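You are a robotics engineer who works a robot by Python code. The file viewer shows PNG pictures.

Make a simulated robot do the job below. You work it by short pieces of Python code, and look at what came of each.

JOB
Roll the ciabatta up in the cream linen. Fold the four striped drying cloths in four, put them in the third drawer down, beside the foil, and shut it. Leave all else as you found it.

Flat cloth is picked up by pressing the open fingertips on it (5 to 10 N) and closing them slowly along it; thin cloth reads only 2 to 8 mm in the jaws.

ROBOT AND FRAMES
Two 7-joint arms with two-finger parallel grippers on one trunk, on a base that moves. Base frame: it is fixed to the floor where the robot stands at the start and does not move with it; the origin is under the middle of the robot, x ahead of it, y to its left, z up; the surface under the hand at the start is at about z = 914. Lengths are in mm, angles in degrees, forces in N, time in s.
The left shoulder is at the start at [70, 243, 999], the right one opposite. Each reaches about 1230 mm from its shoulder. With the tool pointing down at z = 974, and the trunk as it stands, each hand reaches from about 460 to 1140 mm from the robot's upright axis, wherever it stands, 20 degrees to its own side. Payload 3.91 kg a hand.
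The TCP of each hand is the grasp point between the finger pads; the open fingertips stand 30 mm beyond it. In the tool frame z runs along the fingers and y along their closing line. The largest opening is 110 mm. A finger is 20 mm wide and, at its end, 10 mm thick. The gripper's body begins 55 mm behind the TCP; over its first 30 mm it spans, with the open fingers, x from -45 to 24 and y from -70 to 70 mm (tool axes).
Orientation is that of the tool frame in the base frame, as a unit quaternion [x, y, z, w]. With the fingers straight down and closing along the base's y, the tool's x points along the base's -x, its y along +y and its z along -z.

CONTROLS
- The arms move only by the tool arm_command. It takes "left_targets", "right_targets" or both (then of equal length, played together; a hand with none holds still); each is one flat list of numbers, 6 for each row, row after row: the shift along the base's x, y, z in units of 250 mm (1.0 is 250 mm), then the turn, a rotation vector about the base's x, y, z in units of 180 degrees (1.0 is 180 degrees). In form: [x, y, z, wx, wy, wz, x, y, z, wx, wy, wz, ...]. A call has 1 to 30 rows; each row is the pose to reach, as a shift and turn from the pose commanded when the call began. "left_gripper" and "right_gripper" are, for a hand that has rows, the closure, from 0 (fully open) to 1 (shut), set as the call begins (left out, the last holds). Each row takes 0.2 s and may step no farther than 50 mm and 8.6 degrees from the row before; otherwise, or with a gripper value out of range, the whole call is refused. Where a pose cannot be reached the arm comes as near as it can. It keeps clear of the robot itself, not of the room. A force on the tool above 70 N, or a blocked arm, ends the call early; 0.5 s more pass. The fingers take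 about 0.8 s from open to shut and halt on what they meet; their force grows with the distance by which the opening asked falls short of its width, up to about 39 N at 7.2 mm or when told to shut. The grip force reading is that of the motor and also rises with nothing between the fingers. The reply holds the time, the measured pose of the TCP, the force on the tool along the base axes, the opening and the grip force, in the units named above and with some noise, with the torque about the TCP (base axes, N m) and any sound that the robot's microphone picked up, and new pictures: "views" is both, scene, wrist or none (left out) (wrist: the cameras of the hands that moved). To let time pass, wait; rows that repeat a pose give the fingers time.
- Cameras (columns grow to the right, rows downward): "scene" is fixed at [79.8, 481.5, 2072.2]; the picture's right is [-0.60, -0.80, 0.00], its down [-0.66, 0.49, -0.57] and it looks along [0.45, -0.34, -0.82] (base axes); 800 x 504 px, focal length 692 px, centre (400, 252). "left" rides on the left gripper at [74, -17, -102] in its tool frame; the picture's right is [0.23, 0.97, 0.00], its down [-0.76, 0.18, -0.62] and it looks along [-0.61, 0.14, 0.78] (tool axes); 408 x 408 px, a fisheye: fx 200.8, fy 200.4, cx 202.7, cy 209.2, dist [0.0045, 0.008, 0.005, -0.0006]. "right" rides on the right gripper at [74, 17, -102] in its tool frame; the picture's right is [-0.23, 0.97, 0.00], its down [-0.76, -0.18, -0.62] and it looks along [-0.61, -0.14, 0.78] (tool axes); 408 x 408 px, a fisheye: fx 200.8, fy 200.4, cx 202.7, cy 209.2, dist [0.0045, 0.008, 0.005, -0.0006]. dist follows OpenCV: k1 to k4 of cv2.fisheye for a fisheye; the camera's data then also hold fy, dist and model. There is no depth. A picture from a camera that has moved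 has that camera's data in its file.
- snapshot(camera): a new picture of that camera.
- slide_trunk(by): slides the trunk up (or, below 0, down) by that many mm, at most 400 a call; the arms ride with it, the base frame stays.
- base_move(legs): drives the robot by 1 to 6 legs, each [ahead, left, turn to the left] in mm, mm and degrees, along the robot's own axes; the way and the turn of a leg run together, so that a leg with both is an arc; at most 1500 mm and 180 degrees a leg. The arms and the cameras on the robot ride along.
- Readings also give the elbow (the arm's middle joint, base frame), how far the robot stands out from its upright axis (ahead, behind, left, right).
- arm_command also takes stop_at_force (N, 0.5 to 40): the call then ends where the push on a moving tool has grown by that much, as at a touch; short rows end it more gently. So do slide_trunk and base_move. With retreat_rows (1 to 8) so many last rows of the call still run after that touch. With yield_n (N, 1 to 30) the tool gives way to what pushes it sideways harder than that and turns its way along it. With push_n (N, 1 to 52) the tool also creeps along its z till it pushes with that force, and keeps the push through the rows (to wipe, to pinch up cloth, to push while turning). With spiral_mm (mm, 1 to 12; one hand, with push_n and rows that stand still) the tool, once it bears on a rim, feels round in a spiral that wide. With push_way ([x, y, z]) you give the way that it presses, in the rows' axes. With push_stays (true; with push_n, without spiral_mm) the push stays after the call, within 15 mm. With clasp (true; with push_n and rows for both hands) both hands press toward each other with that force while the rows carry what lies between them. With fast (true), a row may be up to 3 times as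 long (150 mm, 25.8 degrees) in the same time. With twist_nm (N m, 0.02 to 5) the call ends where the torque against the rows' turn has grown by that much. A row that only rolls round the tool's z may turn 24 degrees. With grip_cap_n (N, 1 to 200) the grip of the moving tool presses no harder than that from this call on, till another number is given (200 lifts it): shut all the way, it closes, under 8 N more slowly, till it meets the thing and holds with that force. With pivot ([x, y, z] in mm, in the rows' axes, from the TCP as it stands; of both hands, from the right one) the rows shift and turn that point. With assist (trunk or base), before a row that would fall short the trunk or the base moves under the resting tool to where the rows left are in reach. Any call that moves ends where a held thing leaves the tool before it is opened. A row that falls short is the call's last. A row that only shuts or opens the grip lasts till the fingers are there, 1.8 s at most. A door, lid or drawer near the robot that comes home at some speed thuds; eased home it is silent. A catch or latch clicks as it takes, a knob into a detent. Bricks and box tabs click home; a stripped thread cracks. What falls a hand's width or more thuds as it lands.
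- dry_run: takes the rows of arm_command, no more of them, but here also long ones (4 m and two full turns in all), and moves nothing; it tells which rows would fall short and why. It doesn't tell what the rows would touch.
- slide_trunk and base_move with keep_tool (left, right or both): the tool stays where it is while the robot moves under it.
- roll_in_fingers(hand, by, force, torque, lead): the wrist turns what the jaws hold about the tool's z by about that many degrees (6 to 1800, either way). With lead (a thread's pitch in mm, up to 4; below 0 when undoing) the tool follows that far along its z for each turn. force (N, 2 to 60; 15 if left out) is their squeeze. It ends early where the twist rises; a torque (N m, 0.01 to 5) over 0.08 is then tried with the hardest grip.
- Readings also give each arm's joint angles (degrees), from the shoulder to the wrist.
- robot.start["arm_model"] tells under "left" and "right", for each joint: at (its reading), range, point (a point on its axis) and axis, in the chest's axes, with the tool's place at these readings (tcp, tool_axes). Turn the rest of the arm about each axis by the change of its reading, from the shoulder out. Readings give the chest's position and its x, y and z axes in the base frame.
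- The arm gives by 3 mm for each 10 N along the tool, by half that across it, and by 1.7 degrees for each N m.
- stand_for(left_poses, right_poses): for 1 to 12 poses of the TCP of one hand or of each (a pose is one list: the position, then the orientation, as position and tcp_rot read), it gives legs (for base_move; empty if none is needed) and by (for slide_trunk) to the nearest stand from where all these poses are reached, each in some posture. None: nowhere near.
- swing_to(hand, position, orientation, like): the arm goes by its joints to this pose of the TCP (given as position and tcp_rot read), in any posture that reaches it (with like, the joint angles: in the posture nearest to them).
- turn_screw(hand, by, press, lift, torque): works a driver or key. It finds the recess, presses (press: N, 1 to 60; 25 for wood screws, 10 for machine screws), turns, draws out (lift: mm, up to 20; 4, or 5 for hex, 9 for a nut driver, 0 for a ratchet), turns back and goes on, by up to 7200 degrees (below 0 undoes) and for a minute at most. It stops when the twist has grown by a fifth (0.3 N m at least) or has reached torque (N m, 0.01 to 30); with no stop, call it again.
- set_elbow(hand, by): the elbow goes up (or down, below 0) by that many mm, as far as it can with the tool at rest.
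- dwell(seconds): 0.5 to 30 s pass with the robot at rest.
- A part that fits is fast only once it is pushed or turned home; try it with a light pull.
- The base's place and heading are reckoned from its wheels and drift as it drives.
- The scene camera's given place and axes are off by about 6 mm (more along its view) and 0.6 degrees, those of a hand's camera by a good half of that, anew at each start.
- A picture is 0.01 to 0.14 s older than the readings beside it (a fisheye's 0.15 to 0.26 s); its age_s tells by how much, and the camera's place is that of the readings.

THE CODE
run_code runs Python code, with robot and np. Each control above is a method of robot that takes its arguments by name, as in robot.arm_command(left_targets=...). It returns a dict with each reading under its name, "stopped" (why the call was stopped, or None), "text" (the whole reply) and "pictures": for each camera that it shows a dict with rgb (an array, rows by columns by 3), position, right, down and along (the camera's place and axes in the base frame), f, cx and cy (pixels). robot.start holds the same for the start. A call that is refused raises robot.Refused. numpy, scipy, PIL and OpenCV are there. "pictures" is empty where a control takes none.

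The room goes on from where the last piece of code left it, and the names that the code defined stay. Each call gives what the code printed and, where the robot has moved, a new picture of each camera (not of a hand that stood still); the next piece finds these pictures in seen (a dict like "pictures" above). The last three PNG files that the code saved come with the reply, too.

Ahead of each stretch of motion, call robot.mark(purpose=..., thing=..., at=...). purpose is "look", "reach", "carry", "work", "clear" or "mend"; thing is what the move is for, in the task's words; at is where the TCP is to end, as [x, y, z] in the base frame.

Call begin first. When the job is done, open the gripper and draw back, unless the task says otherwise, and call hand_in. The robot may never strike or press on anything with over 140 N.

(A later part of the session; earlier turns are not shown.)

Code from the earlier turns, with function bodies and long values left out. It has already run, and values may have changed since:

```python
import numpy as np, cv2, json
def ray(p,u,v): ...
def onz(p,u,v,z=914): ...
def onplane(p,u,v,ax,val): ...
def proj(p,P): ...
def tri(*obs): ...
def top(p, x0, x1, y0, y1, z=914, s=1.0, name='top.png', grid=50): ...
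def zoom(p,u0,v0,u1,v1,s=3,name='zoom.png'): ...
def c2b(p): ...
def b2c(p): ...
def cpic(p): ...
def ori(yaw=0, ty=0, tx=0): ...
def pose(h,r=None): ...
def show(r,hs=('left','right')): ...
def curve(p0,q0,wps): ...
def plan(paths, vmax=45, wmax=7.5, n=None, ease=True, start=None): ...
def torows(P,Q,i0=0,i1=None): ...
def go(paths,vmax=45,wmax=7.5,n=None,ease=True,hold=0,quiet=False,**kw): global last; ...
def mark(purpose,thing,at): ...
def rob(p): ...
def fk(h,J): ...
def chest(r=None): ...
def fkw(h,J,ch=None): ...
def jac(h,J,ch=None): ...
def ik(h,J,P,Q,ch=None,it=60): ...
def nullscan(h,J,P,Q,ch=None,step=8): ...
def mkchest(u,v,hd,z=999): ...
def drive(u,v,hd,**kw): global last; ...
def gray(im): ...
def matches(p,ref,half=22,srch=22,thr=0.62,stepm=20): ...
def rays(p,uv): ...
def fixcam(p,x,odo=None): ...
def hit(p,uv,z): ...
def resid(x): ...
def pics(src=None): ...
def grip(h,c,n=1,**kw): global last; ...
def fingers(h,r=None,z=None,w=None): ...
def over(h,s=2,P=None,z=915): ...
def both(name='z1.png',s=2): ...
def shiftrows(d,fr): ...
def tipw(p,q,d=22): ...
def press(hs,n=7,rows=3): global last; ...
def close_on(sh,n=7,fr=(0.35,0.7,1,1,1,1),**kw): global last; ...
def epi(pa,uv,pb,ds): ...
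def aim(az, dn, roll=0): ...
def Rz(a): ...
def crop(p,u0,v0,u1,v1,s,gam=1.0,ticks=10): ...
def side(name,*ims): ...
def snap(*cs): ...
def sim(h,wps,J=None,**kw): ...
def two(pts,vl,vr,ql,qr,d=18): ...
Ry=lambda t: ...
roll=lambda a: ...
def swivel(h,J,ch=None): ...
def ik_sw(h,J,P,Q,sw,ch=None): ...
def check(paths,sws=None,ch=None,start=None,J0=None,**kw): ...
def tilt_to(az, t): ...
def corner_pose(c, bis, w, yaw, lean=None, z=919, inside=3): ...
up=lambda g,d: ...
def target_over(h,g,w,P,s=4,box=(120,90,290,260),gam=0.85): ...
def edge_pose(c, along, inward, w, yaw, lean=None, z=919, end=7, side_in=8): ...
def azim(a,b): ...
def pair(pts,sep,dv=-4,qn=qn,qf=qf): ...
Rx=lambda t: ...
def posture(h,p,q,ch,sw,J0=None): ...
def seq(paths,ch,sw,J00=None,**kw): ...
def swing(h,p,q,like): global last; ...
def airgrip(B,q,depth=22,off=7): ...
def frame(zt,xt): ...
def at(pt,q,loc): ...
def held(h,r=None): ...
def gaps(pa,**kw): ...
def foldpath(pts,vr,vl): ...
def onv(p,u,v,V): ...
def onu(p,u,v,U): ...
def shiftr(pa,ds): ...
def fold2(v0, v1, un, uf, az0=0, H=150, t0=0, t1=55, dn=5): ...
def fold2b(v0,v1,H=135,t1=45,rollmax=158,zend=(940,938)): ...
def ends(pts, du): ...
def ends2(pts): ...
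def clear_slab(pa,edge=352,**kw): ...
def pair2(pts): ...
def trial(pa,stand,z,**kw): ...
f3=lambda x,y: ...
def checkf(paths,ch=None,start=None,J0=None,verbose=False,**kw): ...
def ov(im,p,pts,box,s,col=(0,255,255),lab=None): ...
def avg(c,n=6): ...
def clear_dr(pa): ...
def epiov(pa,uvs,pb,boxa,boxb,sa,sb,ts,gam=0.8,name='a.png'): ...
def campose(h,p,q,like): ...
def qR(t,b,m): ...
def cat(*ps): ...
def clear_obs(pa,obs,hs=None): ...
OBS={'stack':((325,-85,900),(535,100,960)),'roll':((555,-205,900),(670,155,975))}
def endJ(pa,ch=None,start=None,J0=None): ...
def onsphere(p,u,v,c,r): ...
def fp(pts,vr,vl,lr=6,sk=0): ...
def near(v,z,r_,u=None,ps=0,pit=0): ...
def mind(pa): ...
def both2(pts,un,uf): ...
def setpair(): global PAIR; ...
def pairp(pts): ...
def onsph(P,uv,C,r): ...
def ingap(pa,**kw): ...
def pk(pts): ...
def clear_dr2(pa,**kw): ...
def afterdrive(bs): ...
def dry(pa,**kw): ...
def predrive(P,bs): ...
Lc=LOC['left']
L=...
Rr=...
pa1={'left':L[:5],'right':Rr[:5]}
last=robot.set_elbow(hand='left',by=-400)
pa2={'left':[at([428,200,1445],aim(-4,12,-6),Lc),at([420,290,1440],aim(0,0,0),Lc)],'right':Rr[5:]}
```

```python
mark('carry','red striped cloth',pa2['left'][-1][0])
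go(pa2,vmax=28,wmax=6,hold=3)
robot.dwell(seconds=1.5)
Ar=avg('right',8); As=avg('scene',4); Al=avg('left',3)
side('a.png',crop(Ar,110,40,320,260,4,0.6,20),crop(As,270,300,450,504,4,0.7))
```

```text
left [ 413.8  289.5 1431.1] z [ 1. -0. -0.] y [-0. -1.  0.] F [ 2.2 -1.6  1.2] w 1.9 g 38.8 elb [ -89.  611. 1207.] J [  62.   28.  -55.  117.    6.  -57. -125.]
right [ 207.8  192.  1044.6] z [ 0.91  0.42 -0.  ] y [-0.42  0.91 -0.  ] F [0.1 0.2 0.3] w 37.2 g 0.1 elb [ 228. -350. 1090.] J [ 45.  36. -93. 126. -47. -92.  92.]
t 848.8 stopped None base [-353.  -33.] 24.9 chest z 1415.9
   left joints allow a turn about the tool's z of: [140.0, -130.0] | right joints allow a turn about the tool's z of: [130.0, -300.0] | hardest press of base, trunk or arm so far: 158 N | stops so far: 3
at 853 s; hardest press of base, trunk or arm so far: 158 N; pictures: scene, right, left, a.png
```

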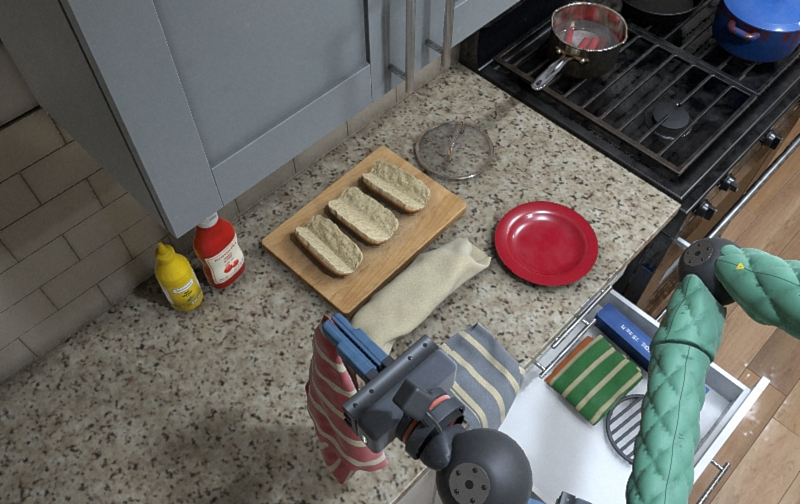

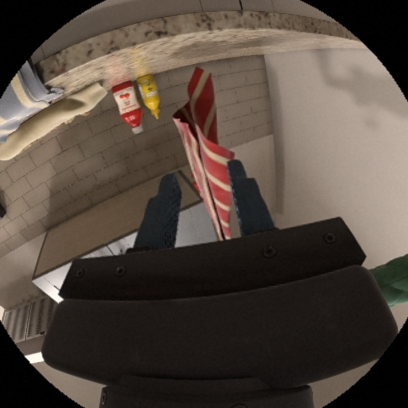

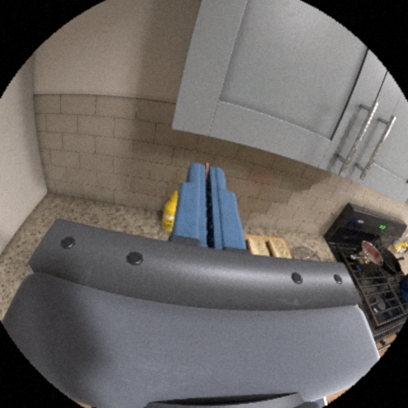

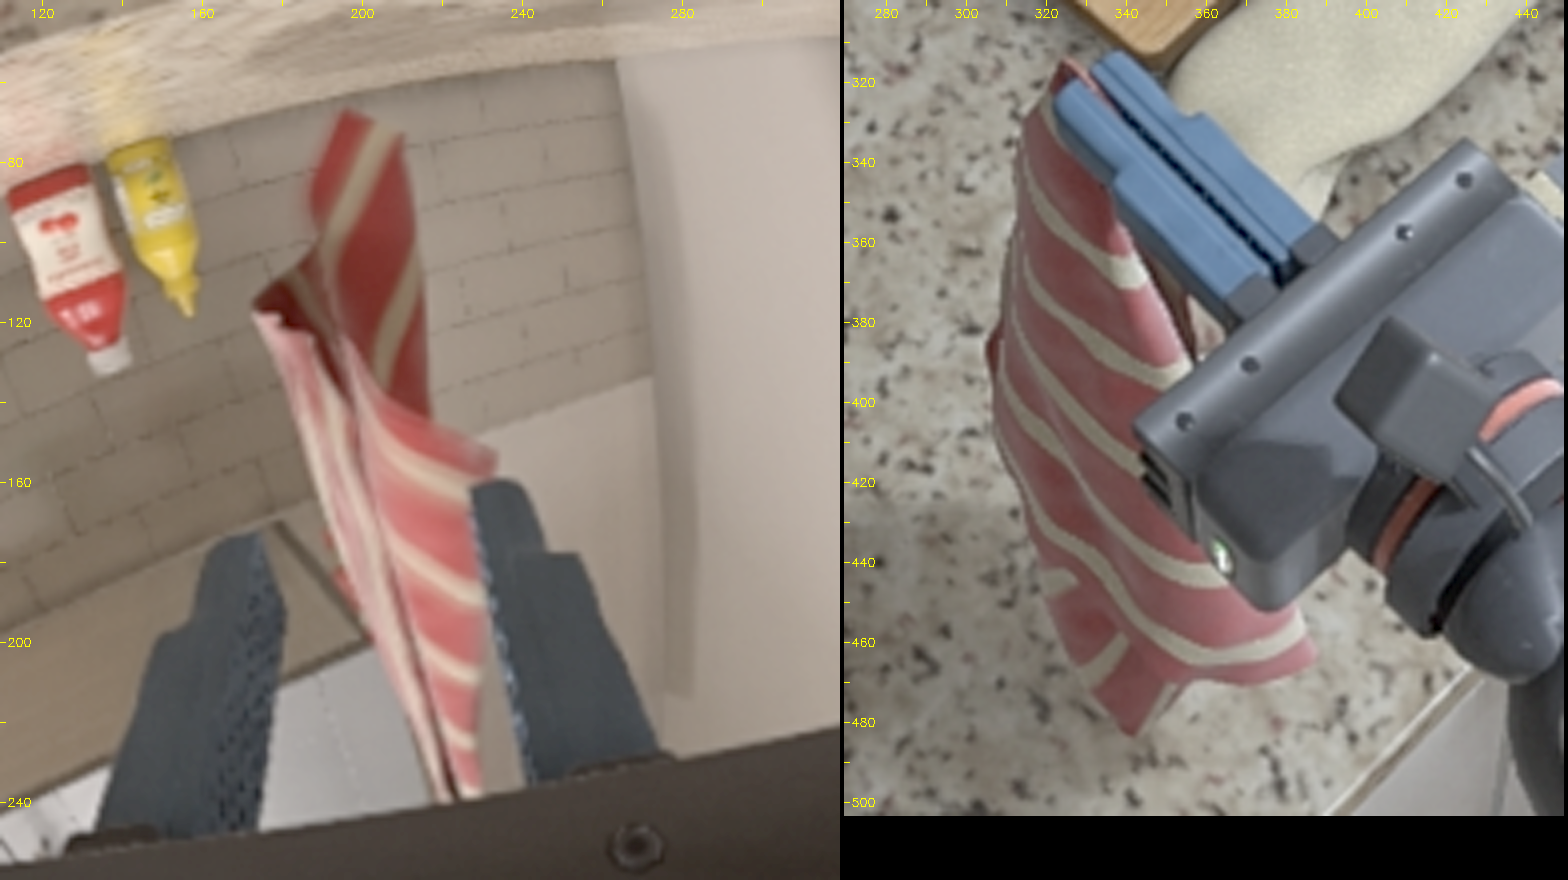

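```python
Ar=avg('right',12); As=avg('scene',4); G=held('left'); Ar1=Ar
for nm,a,b in (('short',(233,153),(388,466)),('diag',(196,67),(341,483))):
    P,e=tri((Ar,*a),(As,*b)); print(nm,P,e,np.linalg.norm(P-G).round())
for uv in((173,118),(178,118),(190,103)): print(uv,[onsph(Ar,uv,G,r) for r in(385,395,405)],[np.round(onu(Ar,*uv,U)) for U in(390,420,450)])
side('a.png',crop(Ar,160,90,225,175,12,0.7))
```

```text
short [ 364.   287.7 1100.3] [15.8, 15.8] 344.0
diag [438.  313.2 955.3] [2.4, 2.4] 486.0
(173, 118) [None, None, None] [array([ 390.,  235., 1022.]), array([ 420.,  243., 1027.]), array([ 450.,  251., 1033.])]
(178, 118) [None, None, array([ 465.,  263., 1038.])] [array([ 390.,  242., 1024.]), array([ 420.,  251., 1030.]), array([ 450.,  259., 1036.])]
(190, 103) [None, None, None] [array([ 390.,  266., 1008.]), array([ 420.,  277., 1012.]), array([ 450.,  288., 1016.])]
at 853 s; hardest press of base, trunk or arm so far: 158 N; pictures: a.png
```

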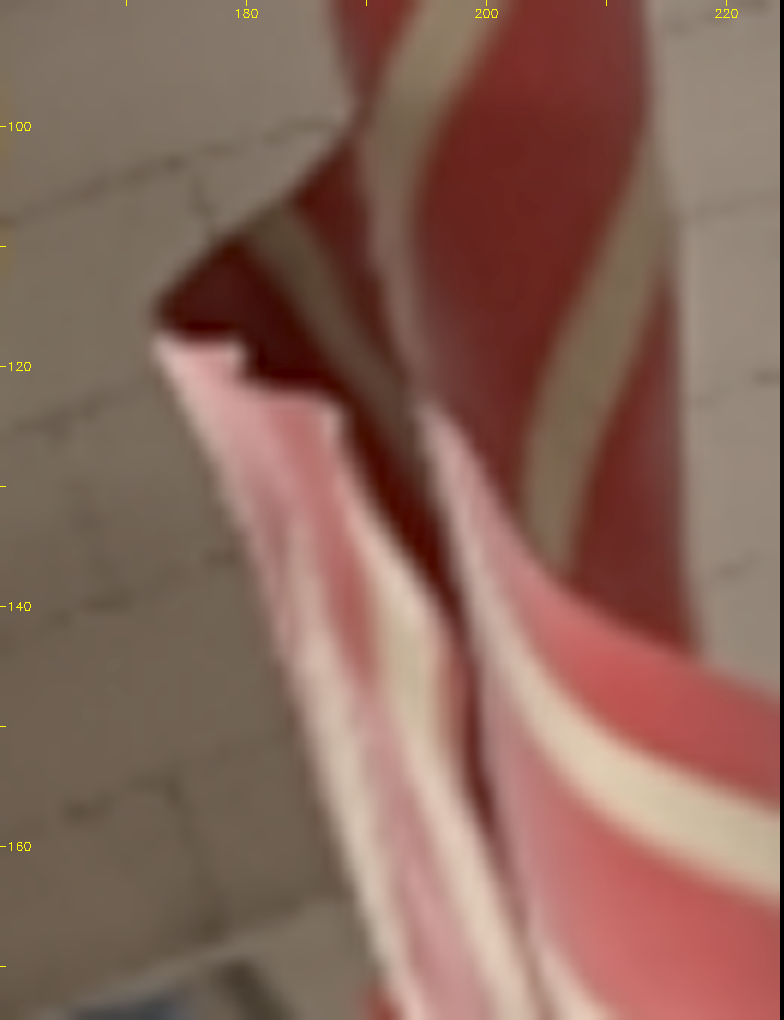

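```python
for uv in((188,124),(180,119),(195,124),(197,143),(233,153)): print(uv,[(np.round(onu(Ar,*uv,U)).astype(int).tolist(),int(np.linalg.norm(onu(Ar,*uv,U)-G))) for U in(360,390,420,450,480)])
print(G, np.round(Ar['position']))
epiov(Ar,[(188,124),(173,117),(233,153),(195,124)],As,(160,90,245,175),(290,350,420,504),8,6,list(range(240,421,20)),gam=0.7)
```

```text
(188, 124) [([360, 245, 1031], 415), ([390, 254, 1038], 404), ([420, 264, 1045], 395), ([450, 274, 1052], 389), ([480, 284, 1059], 385)]
(180, 119) [([360, 236, 1021], 426), ([390, 245, 1027], 416), ([420, 254, 1033], 409), ([450, 262, 1039], 403), ([480, 271, 1045], 400)]
(195, 124) [([360, 254, 1034], 411), ([390, 265, 1042], 400), ([420, 276, 1049], 391), ([450, 287, 1057], 384), ([480, 298, 1064], 380)]
(197, 143) [([360, 250, 1061], 385), ([390, 260, 1072], 370), ([420, 271, 1083], 358), ([450, 281, 1093], 348), ([480, 291, 1104], 341)]
(233, 153) [([360, 303, 1097], 348), ([390, 319, 1112], 330), ([420, 336, 1127], 316), ([450, 353, 1142], 306), ([480, 369, 1157], 300)]
[ 419.82753851  289.52108116 1440.09809939] [106. 162. 971.]
(188, 124) [(240, [329, 235, 1024]), (280, [366, 247, 1032]), (320, [403, 259, 1041]), (360, [440, 271, 1050]), (400, [477, 283, 1059])]
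(173, 117) [(240, [335, 222, 1011]), (280, [374, 231, 1018]), (320, [412, 241, 1024]), (360, [450, 251, 1031]), (400, [488, 261, 1038])]
(233, 153) [(240, [299, 269, 1066]), (280, [331, 287, 1082]), (320, [363, 304, 1098]), (360, [395, 322, 1114]), (400, [427, 340, 1130])]
(195, 124) [(240, [326, 242, 1026]), (280, [363, 255, 1035]), (320, [399, 268, 1044]), (360, [436, 282, 1053]), (400, [472, 295, 1062])]
at 853 s; hardest press of base, trunk or arm so far: 158 N; pictures: a.png
```

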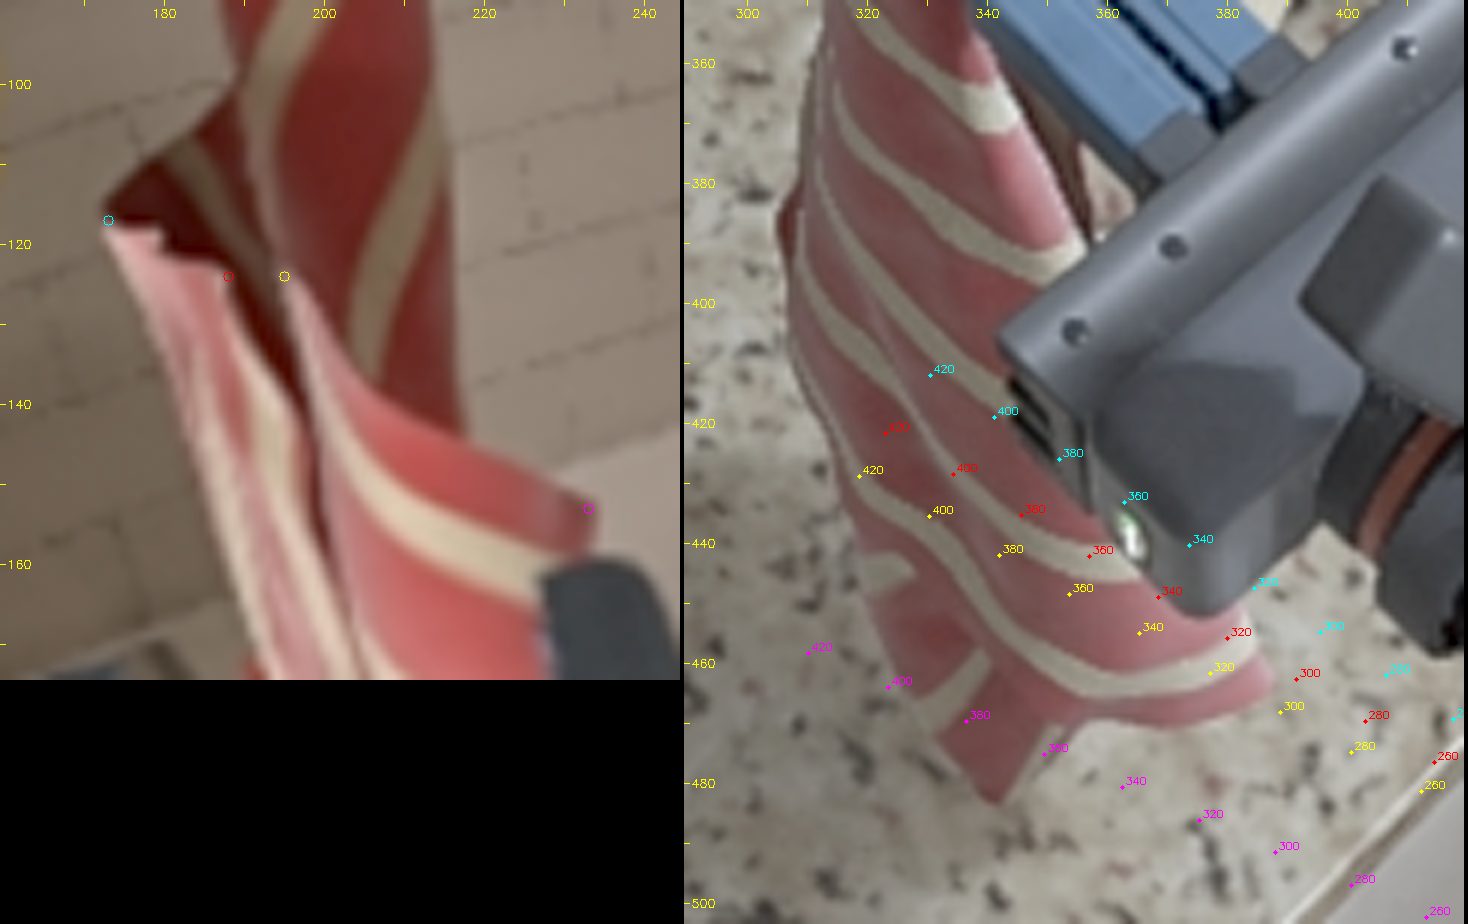

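```python
pa={'right':[tipw([352,208,1058],aim(36,0,180),30)]}
checkf(pa); clear_obs(pa,OBS)
mark('reach','red striped cloth, second corner',pa['right'][-1][0])
go(pa,vmax=30,hold=2)
Ar=avg('right',12); Ar2=Ar
side('a.png',crop(Ar,140,50,280,240,6,0.7))
```

```text
right free end [ 53.  44. -91. 119. -41. -68. 101.] min [ 45.  36. -93. 119. -46. -91.  92.] max [ 53.  44. -91. 125. -41. -68. 101.] elb [ 262. -402. 1166.] []
right stack 36; right roll 238; 
right [ 327.9  190.7 1058.1] z [0.81 0.58 0.  ] y [-0.58  0.81 -0.  ] F [-0.2  0.3  0.2] w 37.2 g 0.1 elb [ 259. -405. 1167.] J [ 53.  44. -91. 120. -42. -69. 100.]
t 855.1 stopped None base [-353.  -33.] 24.9 chest z 1416.1
   right joints allow a turn about the tool's z of: [180.0, -310.0] | hardest press of base, trunk or arm so far: 158 N | stops so far: 3
at 855 s; hardest press of base, trunk or arm so far: 158 N; pictures: scene, right, left, a.png
```

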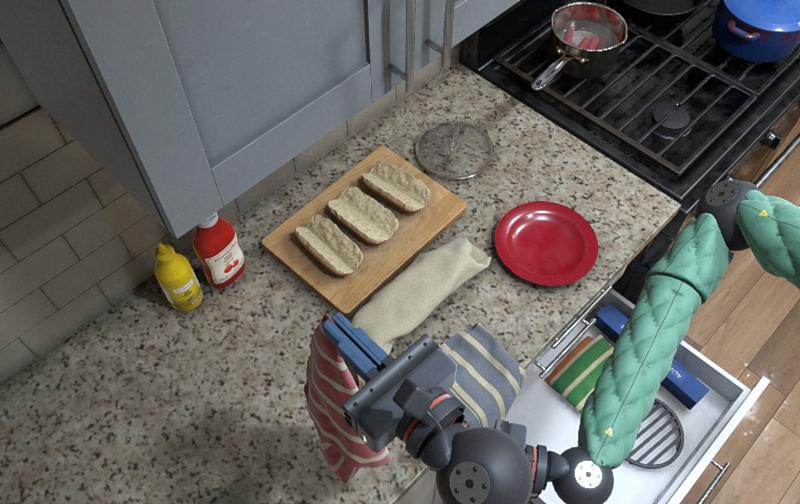

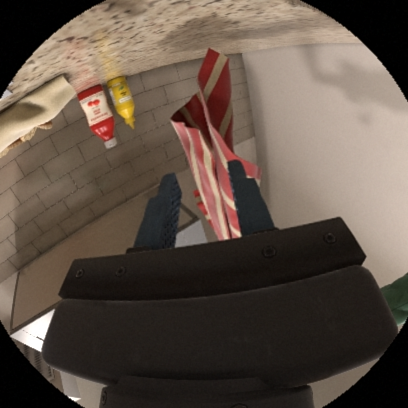

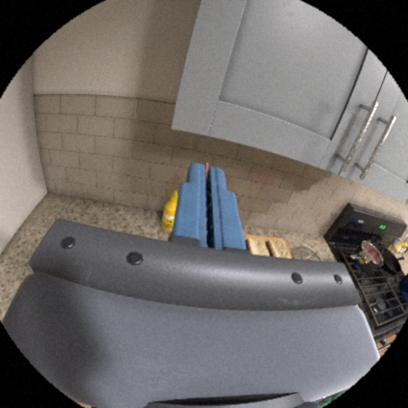

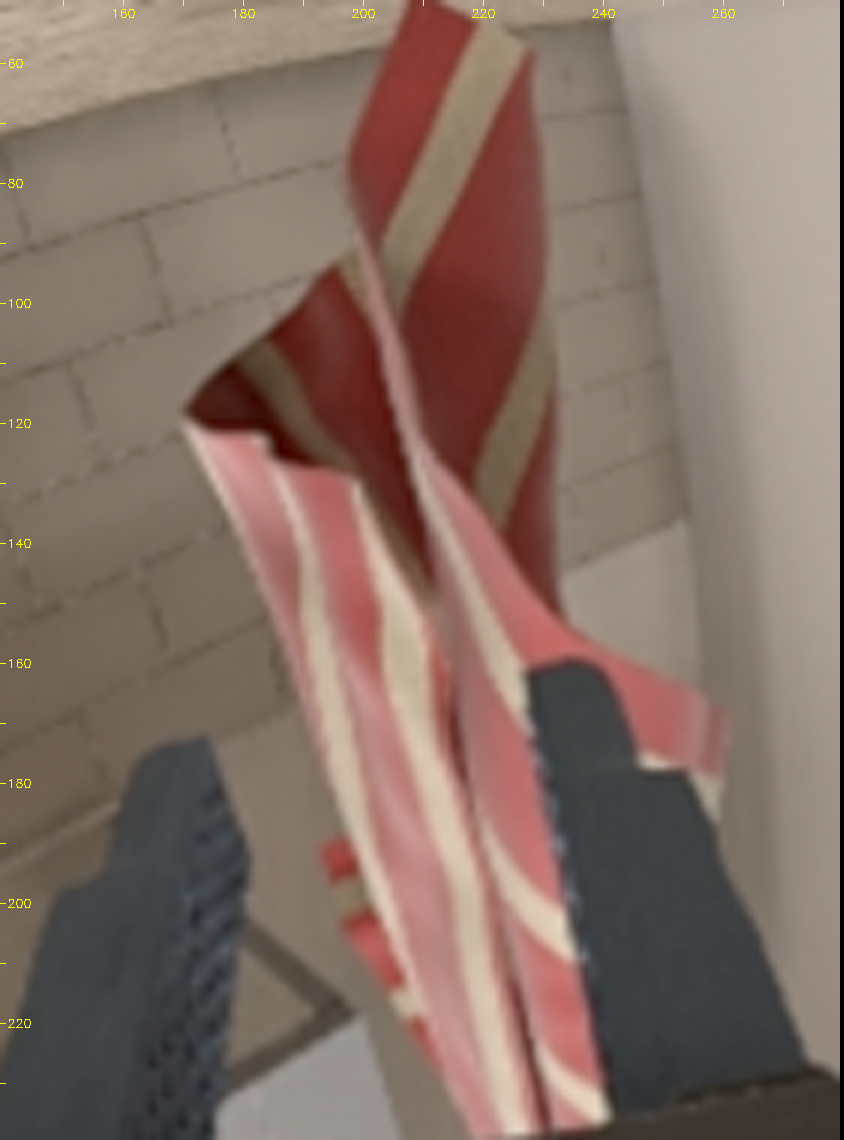

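```python
for nm,a,b in (('corner',(188,124),(199.5,129.5)),('step',(179.5,118.5),(184,122)),('step2',(180,121),(185,126)),('apex',(172.5,116.5),(170,118)),('lip',(195,123),(209,122)),('far',(233,153),(260,168)),('diag',(196,67),(210,48)),('stripe',(181,108),(181,107)),('x',(197,144),(214,162))):
    P,e=tri((Ar1,*a),(Ar2,*b)); print(nm,P,e,np.linalg.norm(P-G).round())
As=avg('scene',4); print('short corner',tri((Ar2,193,190),(As,305,388)))
side('a.png',crop(Ar1,160,95,215,165,12,0.7),crop(Ar2,160,95,230,175,11,0.7))
```

```text
corner [ 445.5  272.4 1051.5] [0.3, 0.3] 390.0
step [ 471.2  267.7 1041.5] [0.0, 0.0] 402.0
step2 [ 469.7  266.8 1046.5] [0.3, 0.3] 397.0
apex [ 502.6  264.2 1037.1] [1.7, 1.7] 412.0
lip [ 436.8  282.8 1048.1] [3.5, 3.5] 392.0
far [ 399.2  323.9 1117.6] [1.2, 1.2] 325.0
diag [435.1 309.1 955.2] [0.8, 0.8] 486.0
stripe [ 500.8  285.4 1026.4] [1.1, 1.1] 422.0
x [ 424.7  270.1 1088.8] [3.3, 3.3] 352.0
short corner (array([ 516.9,  283.4, 1172.9]), [11.4, 11.4])
at 855 s; hardest press of base, trunk or arm so far: 158 N; pictures: a.png
```

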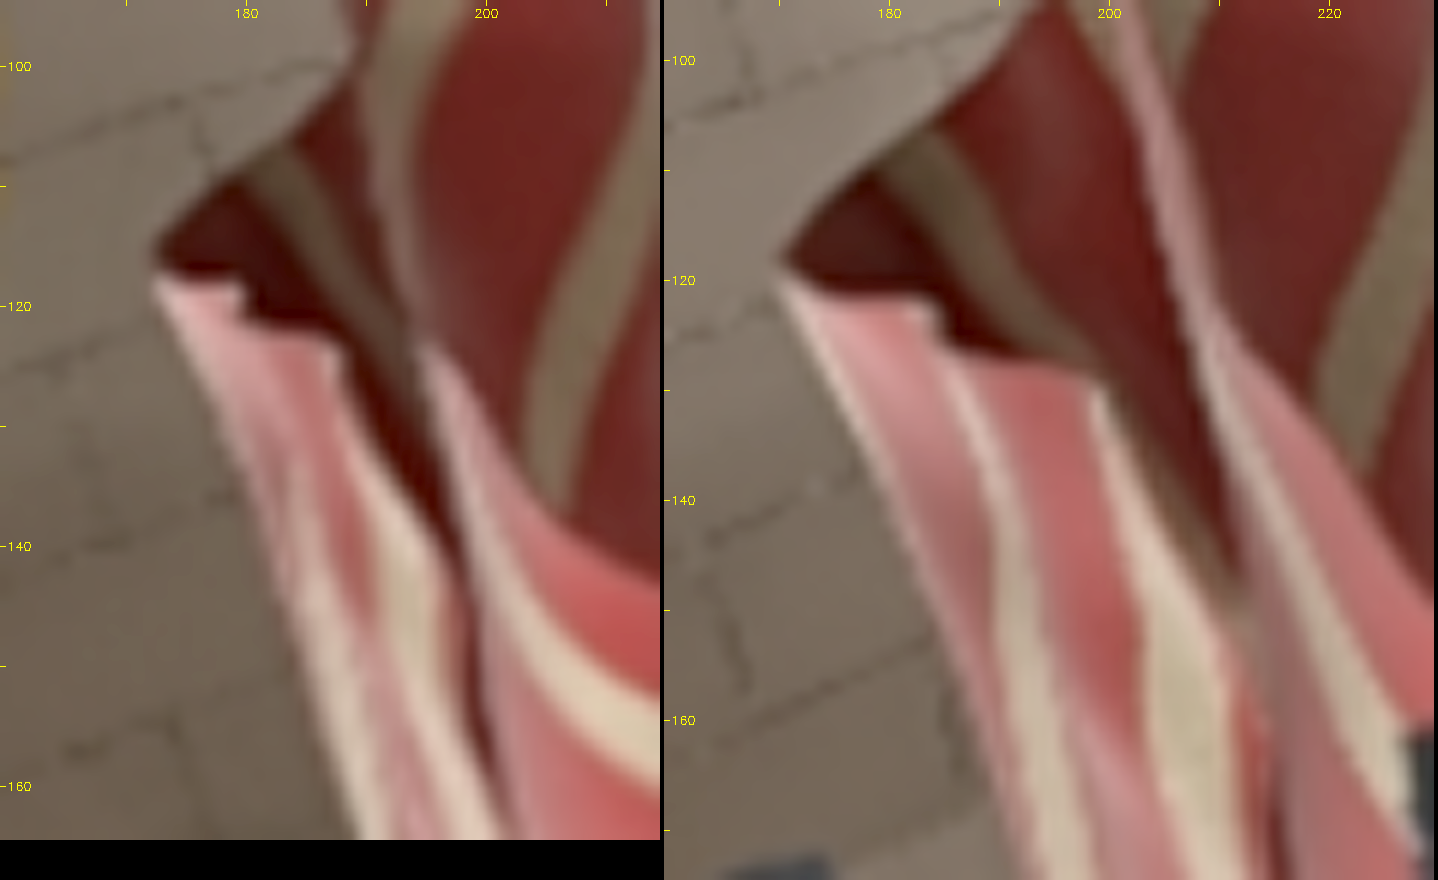

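```python
q=aim(18,0,180)
pa={'right':[tipw([398,246,1040],q,30)]}
checkf(pa); clear_obs(pa,OBS); clear_slab(pa,edge=368)
mark('reach','red striped cloth, second corner',pa['right'][-1][0])
go(pa,vmax=22,hold=2,right_gripper=1-30/110)
Ar=avg('right',12); Ar3=Ar
side('a.png',crop(Ar,140,70,280,240,7,0.7))
```

```text
right free end [ 51.  34. -87. 109. -38. -84.  97.] min [ 51.  34. -91. 109. -41. -84.  97.] max [ 53.  44. -87. 119. -38. -69. 100.] elb [ 264. -310. 1121.] []
right stack 36; right roll 220; 
right body clearance to the slab 61
right [ 369.9  237.  1040. ] z [0.95 0.31 0.  ] y [-0.31  0.95  0.  ] F [-0.2 -0.2  0.5] w 30.3 g 0.0 elb [ 261. -314. 1125.] J [ 51.  34. -88. 110. -38. -85.  97.]
t 857.2 stopped None base [-353.  -33.] 24.9 chest z 1416.0
   right joints allow a turn about the tool's z of: [130.0, -310.0] | hardest press of base, trunk or arm so far: 158 N | stops so far: 3
at 858 s; hardest press of base, trunk or arm so far: 158 N; pictures: scene, right, left, a.png
```

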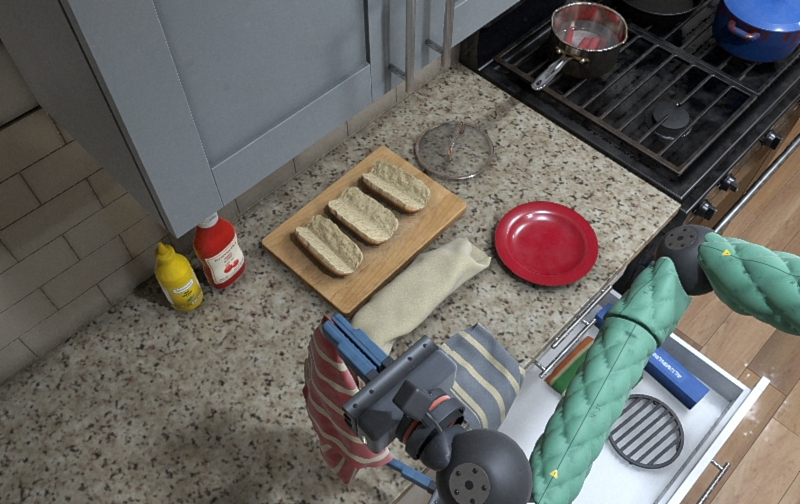

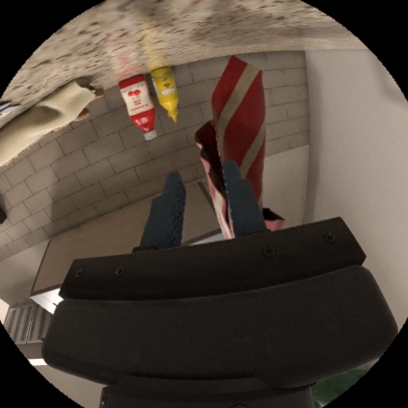

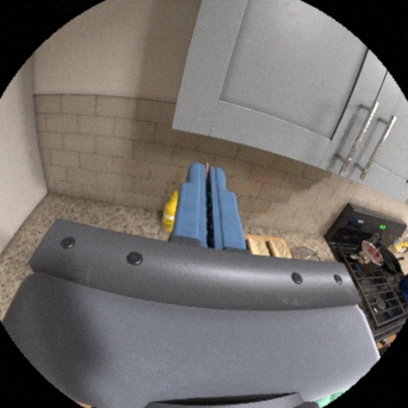

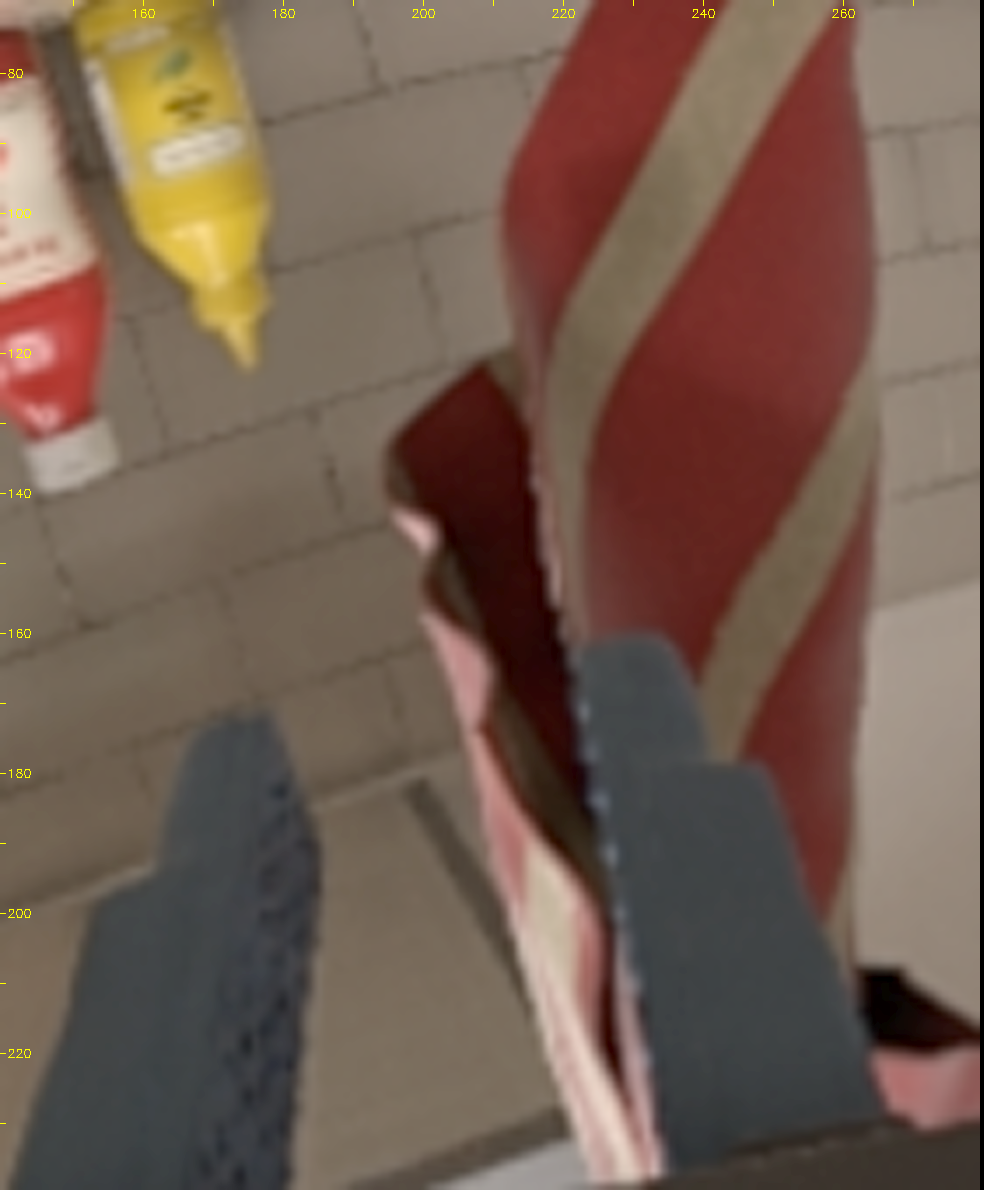

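```python
print('wave',tri((Ar1,188,124),(Ar2,199.5,129.5),(Ar3,210.5,164.5)))
for b in ((200,131),(200.5,134),(201,137)): P,e=tri((Ar2,*b),(Ar3,208,173)); print('corner',b,P,e,np.linalg.norm(P-G).round())
print([np.round(onu(Ar3,208,173,U)) for U in(415,425,435)],np.round(proj(Ar1,[onu(Ar3,208,173,U) for U in(415,425,435)]),1))
print('hem up',[np.round(onu(Ar3,*uv,424)) for uv in((214,187),(222,196),(226,204))])
print('lip',[[np.round(onu(Ar3,*uv,U)).tolist() for U in(405,420)] for uv in((211,100),(216,135),(221,160),(228,205))])
As=avg('scene',3); side('a.png',crop(As,330,430,450,504,9,0.8))
```

```text
wave (array([ 431.2,  264.6, 1047.7]), [3.0, 1.0, 2.2])
corner (200, 131) [ 412.3  253.  1044. ] [1.2, 1.2] 398.0
corner (200.5, 134) [ 417.2  254.9 1048. ] [0.0, 0.0] 394.0
corner (201, 137) [ 422.1  256.6 1052. ] [1.3, 1.3] 389.0
[array([ 415.,  254., 1047.]), array([ 425.,  257., 1052.]), array([ 435.,  259., 1058.])] [[183.8 127.2]
 [183.9 128.9]
 [184.  130.6]]
hem up [array([ 424.,  259., 1068.]), array([ 424.,  265., 1082.]), array([ 424.,  267., 1093.])]
lip [[[405.0, 268.0, 986.0], [420.0, 273.0, 988.0]], [[405.0, 265.0, 1013.0], [420.0, 270.0, 1018.0]], [[405.0, 265.0, 1034.0], [420.0, 270.0, 1042.0]], [[405.0, 263.0, 1080.0], [420.0, 268.0, 1092.0]]]
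at 858 s; hardest press of base, trunk or arm so far: 158 N; pictures: a.png
```

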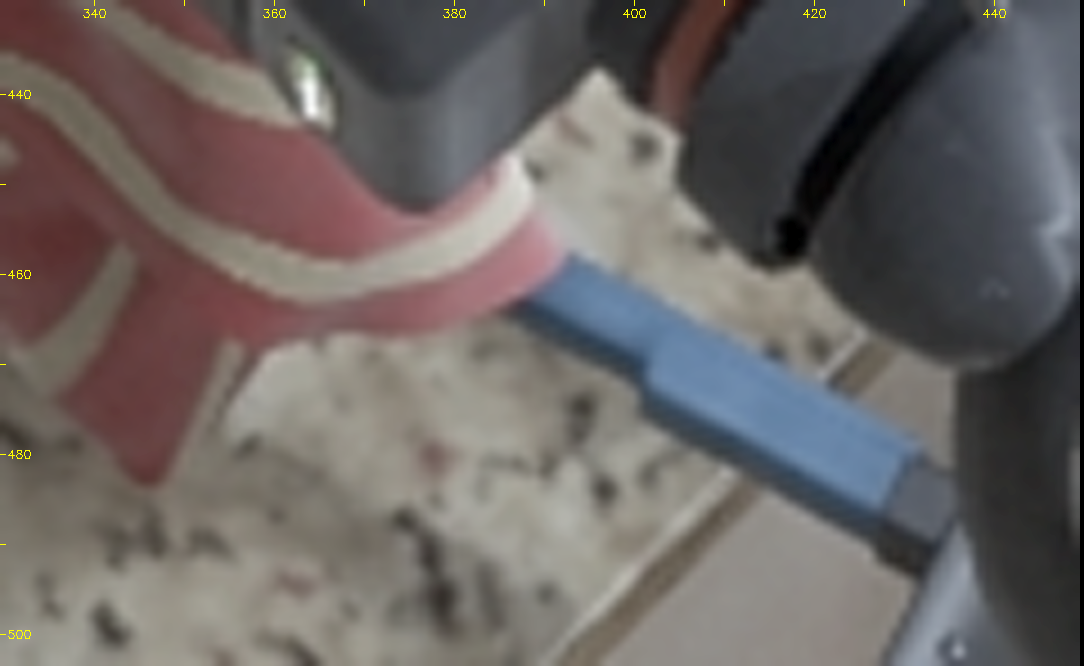

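```python
pa={'right':[tipw([406,238,1033],q,30),tipw([438,249,1030],q,30),tipw([439,260,1031],q,30)]}
clear_obs(pa,OBS); clear_slab(pa,edge=368)
go(pa,vmax=12,hold=3,right_gripper=1-26/110)
Ar=avg('right',10); Ar4=Ar
side('a.png',crop(Ar,150,100,270,245,8,0.6))
```

```text
right stack 59; right roll 179; 
right body clearance to the slab 20
right [ 410.9  250.4 1031.1] z [ 0.95  0.31 -0.  ] y [-0.31  0.95  0.  ] F [-0.2  0.2  0.4] w 26.4 g 0.0 elb [ 266. -302. 1129.] J [ 52.  33. -86. 105. -37. -81.  98.]
t 859.8 stopped None base [-353.  -33.] 24.9 chest z 1416.9
   right joints allow a turn about the tool's z of: [120.0, -310.0] | hardest press of base, trunk or arm so far: 158 N | stops so far: 3
at 860 s; hardest press of base, trunk or arm so far: 158 N; pictures: scene, right, a.png
```

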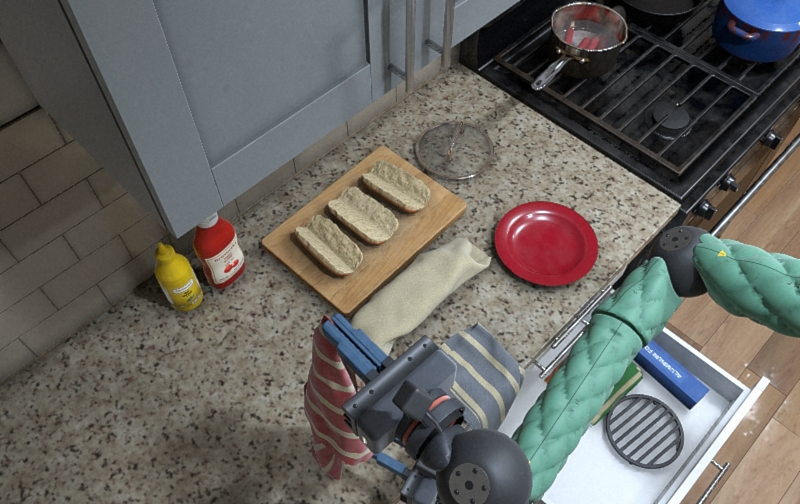

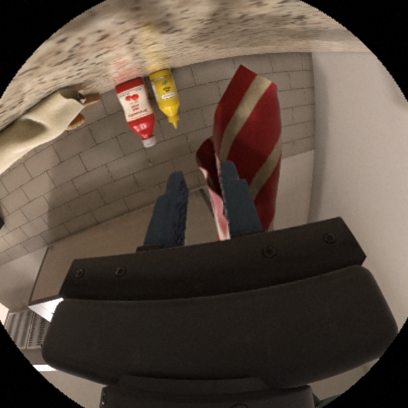

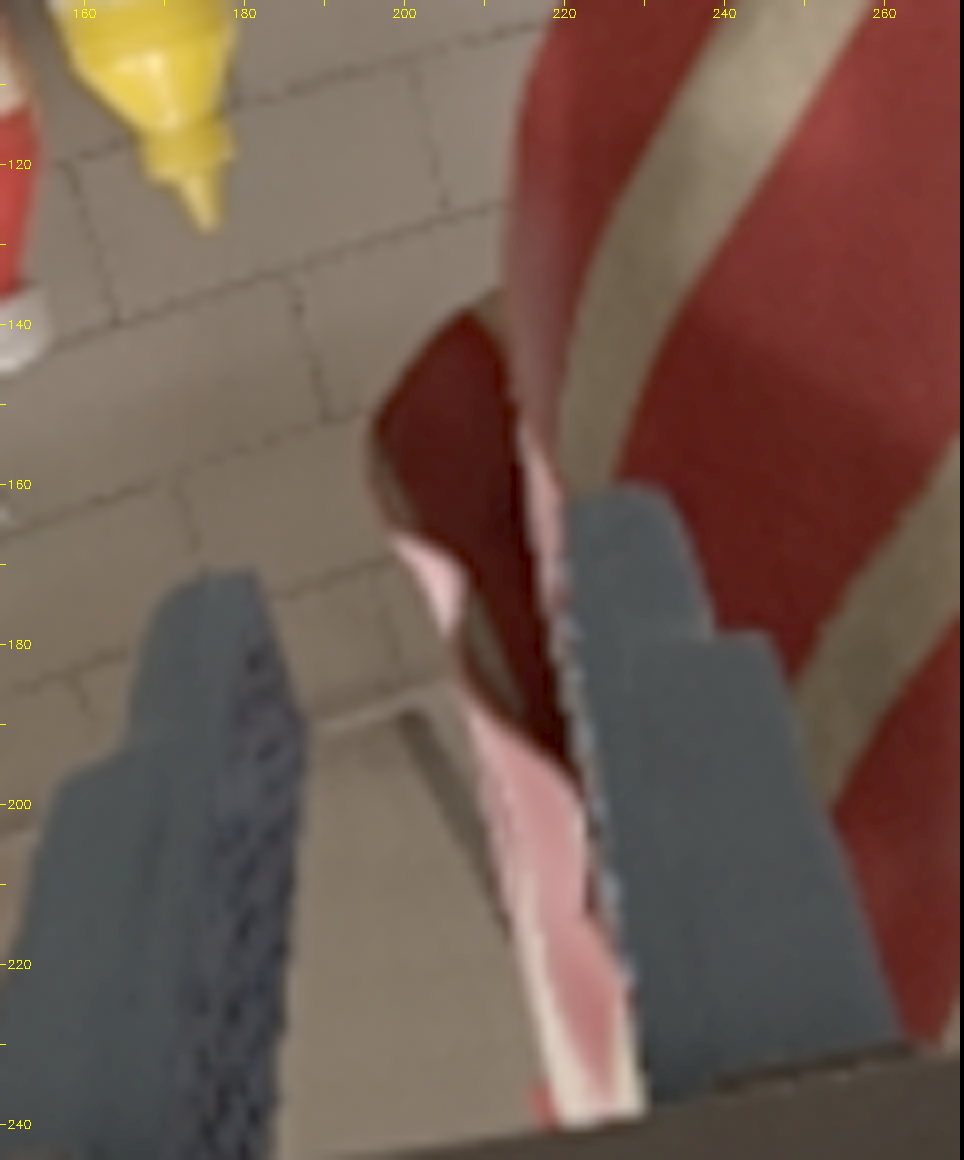

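```python
print('corner',onz(Ar4,222,213,1049),'wave',onz(Ar4,222,200,1045),'before',onz(Ar3,210.5,164.5,1045),'w2',onz(Ar4,207,186,1045),'before',onz(Ar3,199,157,1045),'apex',onz(Ar4,196,153,1033),'before',onz(Ar3,194,135,1033))
print('diag',onz(Ar4,240,65,955),onz(Ar3,233,55,955))
print('lip',[[np.round(onu(Ar4,*uv,U)).tolist() for U in(425,440,455)] for uv in((213,125),(214,150),(217,172))])
pr,qr=pose('right'); print('+v tip',np.round(pr+qr.apply([[10,13,30],[10,23,30],[-10,13,30]])))
As=avg('scene',3); side('a.png',crop(As,300,410,440,504,8,0.8))
```

```text
corner [ 413.9  261.2 1049. ] wave [ 423.   265.7 1045. ] before [ 425.4  260.9 1045. ] w2 [ 448.9  262.5 1045. ] before [ 450.5  257.7 1045. ] apex [ 498.1  270.1 1033. ] before [ 490.1  266.9 1033. ]
diag [486.5 330.4 955. ] [424.7 301.9 955. ]
lip [[[425.0, 272.0, 990.0], [440.0, 276.0, 994.0], [455.0, 281.0, 998.0]], [[425.0, 269.0, 1006.0], [440.0, 273.0, 1012.0], [455.0, 277.0, 1019.0]], [[425.0, 267.0, 1022.0], [440.0, 271.0, 1031.0], [455.0, 275.0, 1039.0]]]
+v tip [[ 435.  272. 1021.]
 [ 432.  282. 1021.]
 [ 435.  272. 1041.]]
at 860 s; hardest press of base, trunk or arm so far: 158 N; pictures: a.png
```

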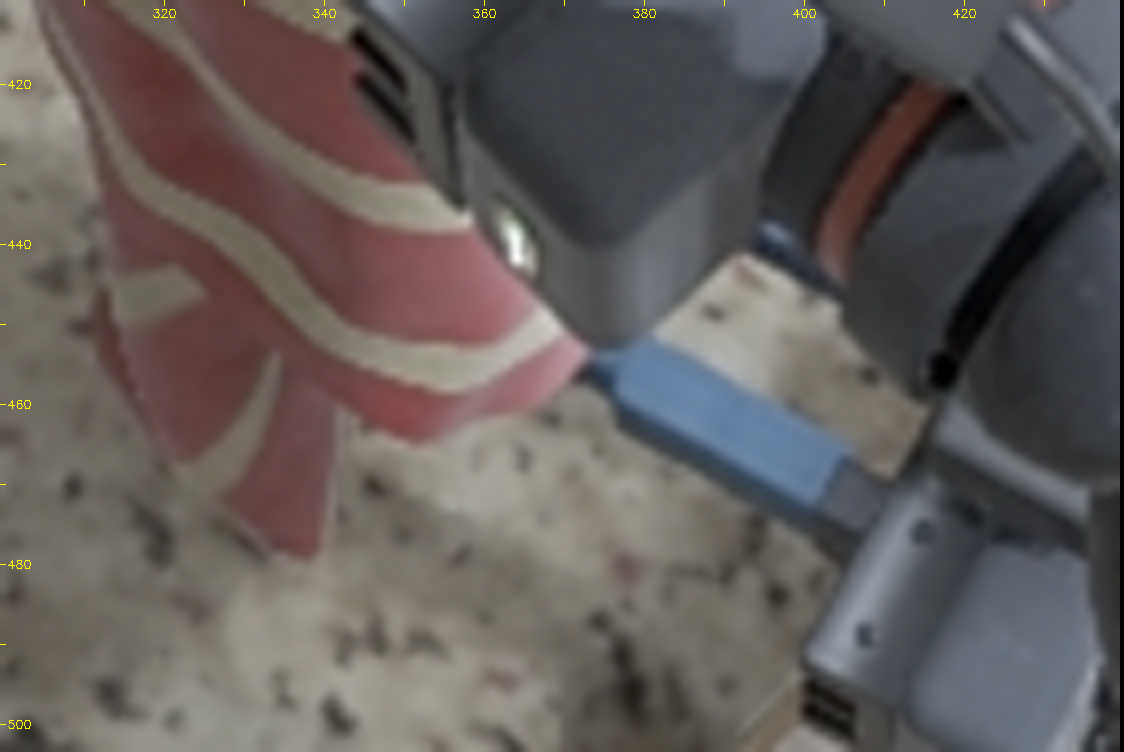

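```python
mark('mend','red striped cloth, second corner',tipw([438,262,1029],q,30)[0])
pa={'right':[tipw([432,232,1027],q,30),tipw([444,236,1027],q,30)]}
clear_slab(pa,edge=368)
go(pa,vmax=10,hold=4)
Ar=avg('right',8); As=avg('scene',3)
side('a.png',crop(Ar,150,100,290,245,6,0.6),crop(As,300,410,440,504,6,0.8))
```

```text
right body clearance to the slab 15
right [ 414.7  226.7 1027.1] z [ 0.95  0.31 -0.  ] y [-0.31  0.95  0.  ] F [-0.1  0.   0.2] w 26.4 g 0.1 elb [ 264. -324. 1133.] J [ 52.  35. -87. 106. -37. -81.  99.]
t 862.4 stopped None base [-353.  -33.] 24.9 chest z 1416.6
   right joints allow a turn about the tool's z of: [130.0, -310.0] | hardest press of base, trunk or arm so far: 158 N | stops so far: 3
at 863 s; hardest press of base, trunk or arm so far: 158 N; pictures: scene, right, a.png
```

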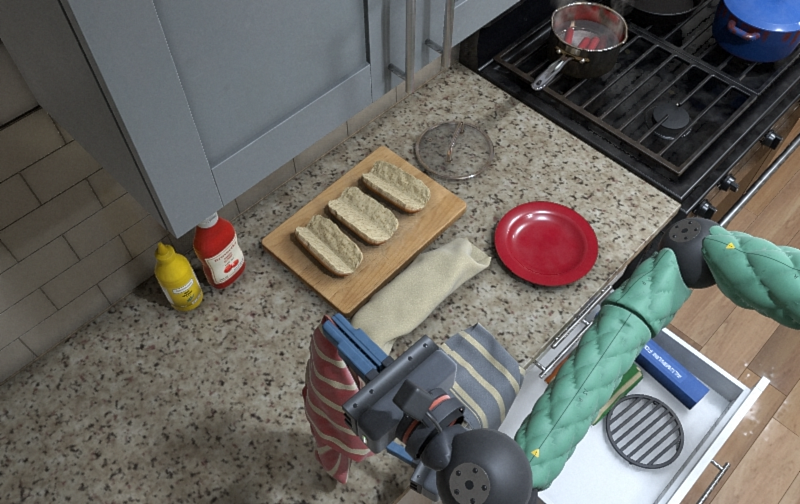

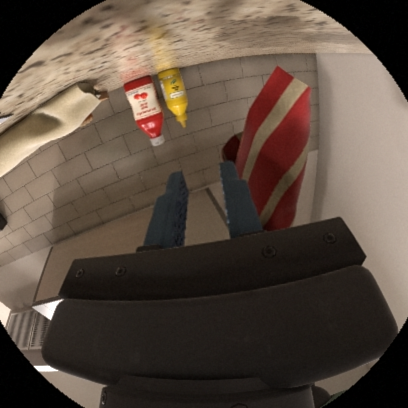

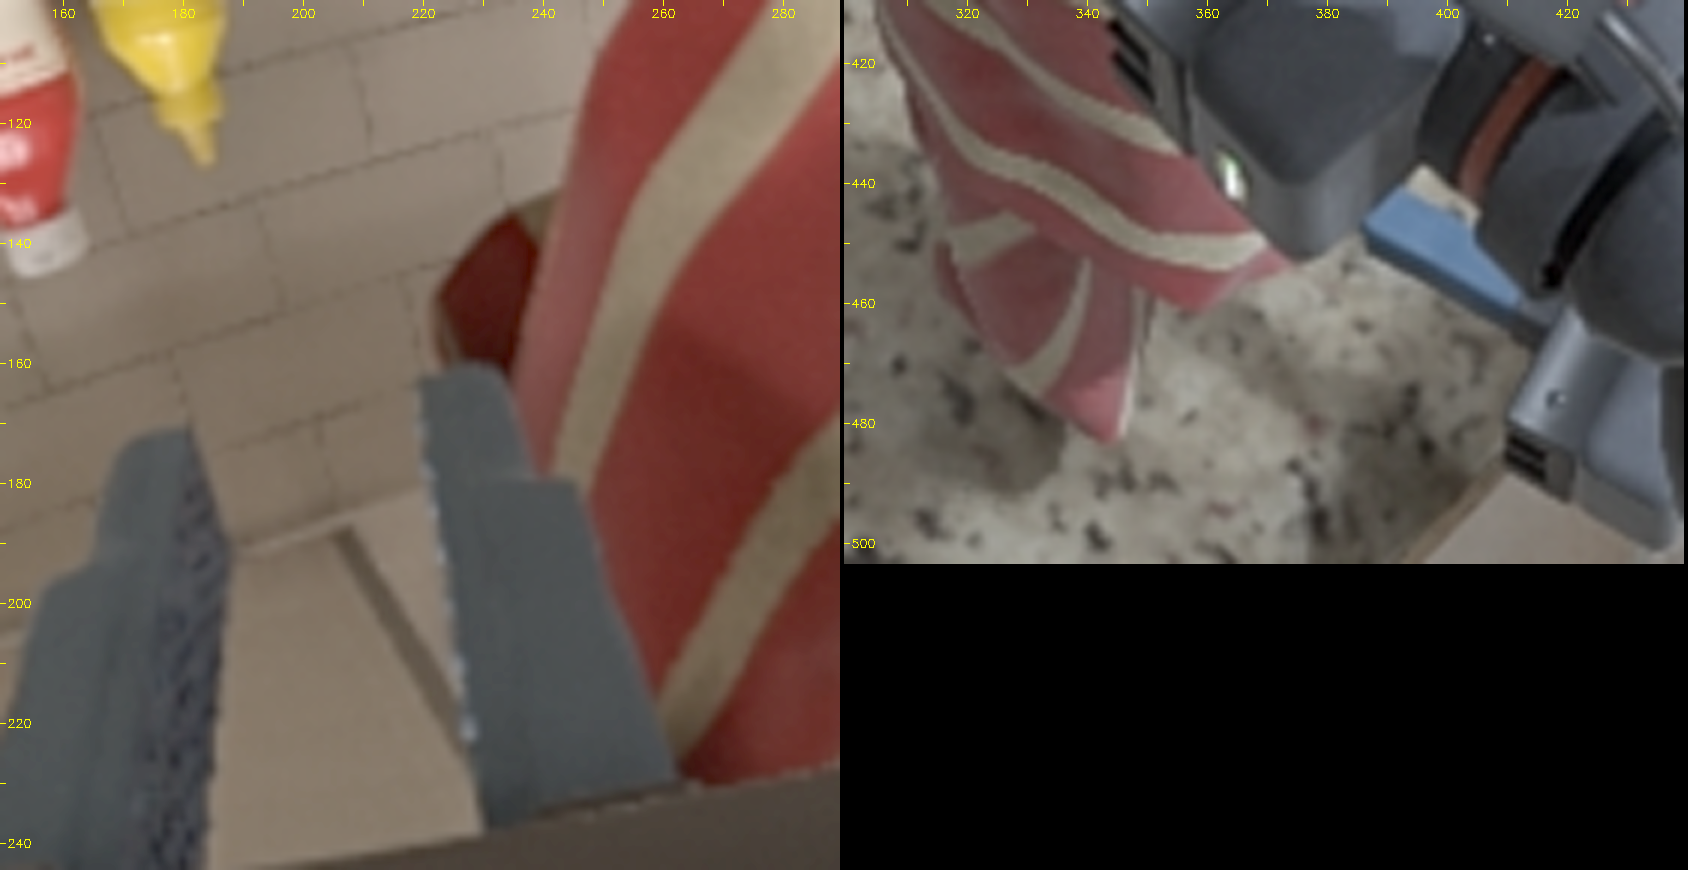

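```python
pa={'right':[tipw([447,252,1027],q,30),tipw([443,268,1029],q,30)]}
go(pa,vmax=10,hold=3,right_gripper=1-30/110)
Ar=avg('right',8); As=avg('scene',3); Ar5=Ar
side('a.png',crop(Ar,150,100,290,245,7,0.6),crop(As,300,410,440,504,5,0.8))
```

```text
right [ 415.2  258.8 1029.1] z [0.95 0.31 0.  ] y [-0.31  0.95  0.01] F [ 0.2 -0.   0.4] w 30.3 g 0.1 elb [ 267. -295. 1129.] J [ 53.  32. -87. 104. -37. -80.  99.]
t 864.7 stopped None base [-353.  -33.] 24.9 chest z 1416.6
   right joints allow a turn about the tool's z of: [120.0, -310.0] | hardest press of base, trunk or arm so far: 158 N | stops so far: 3
at 867 s; hardest press of base, trunk or arm so far: 158 N; pictures: scene, right, a.png
```

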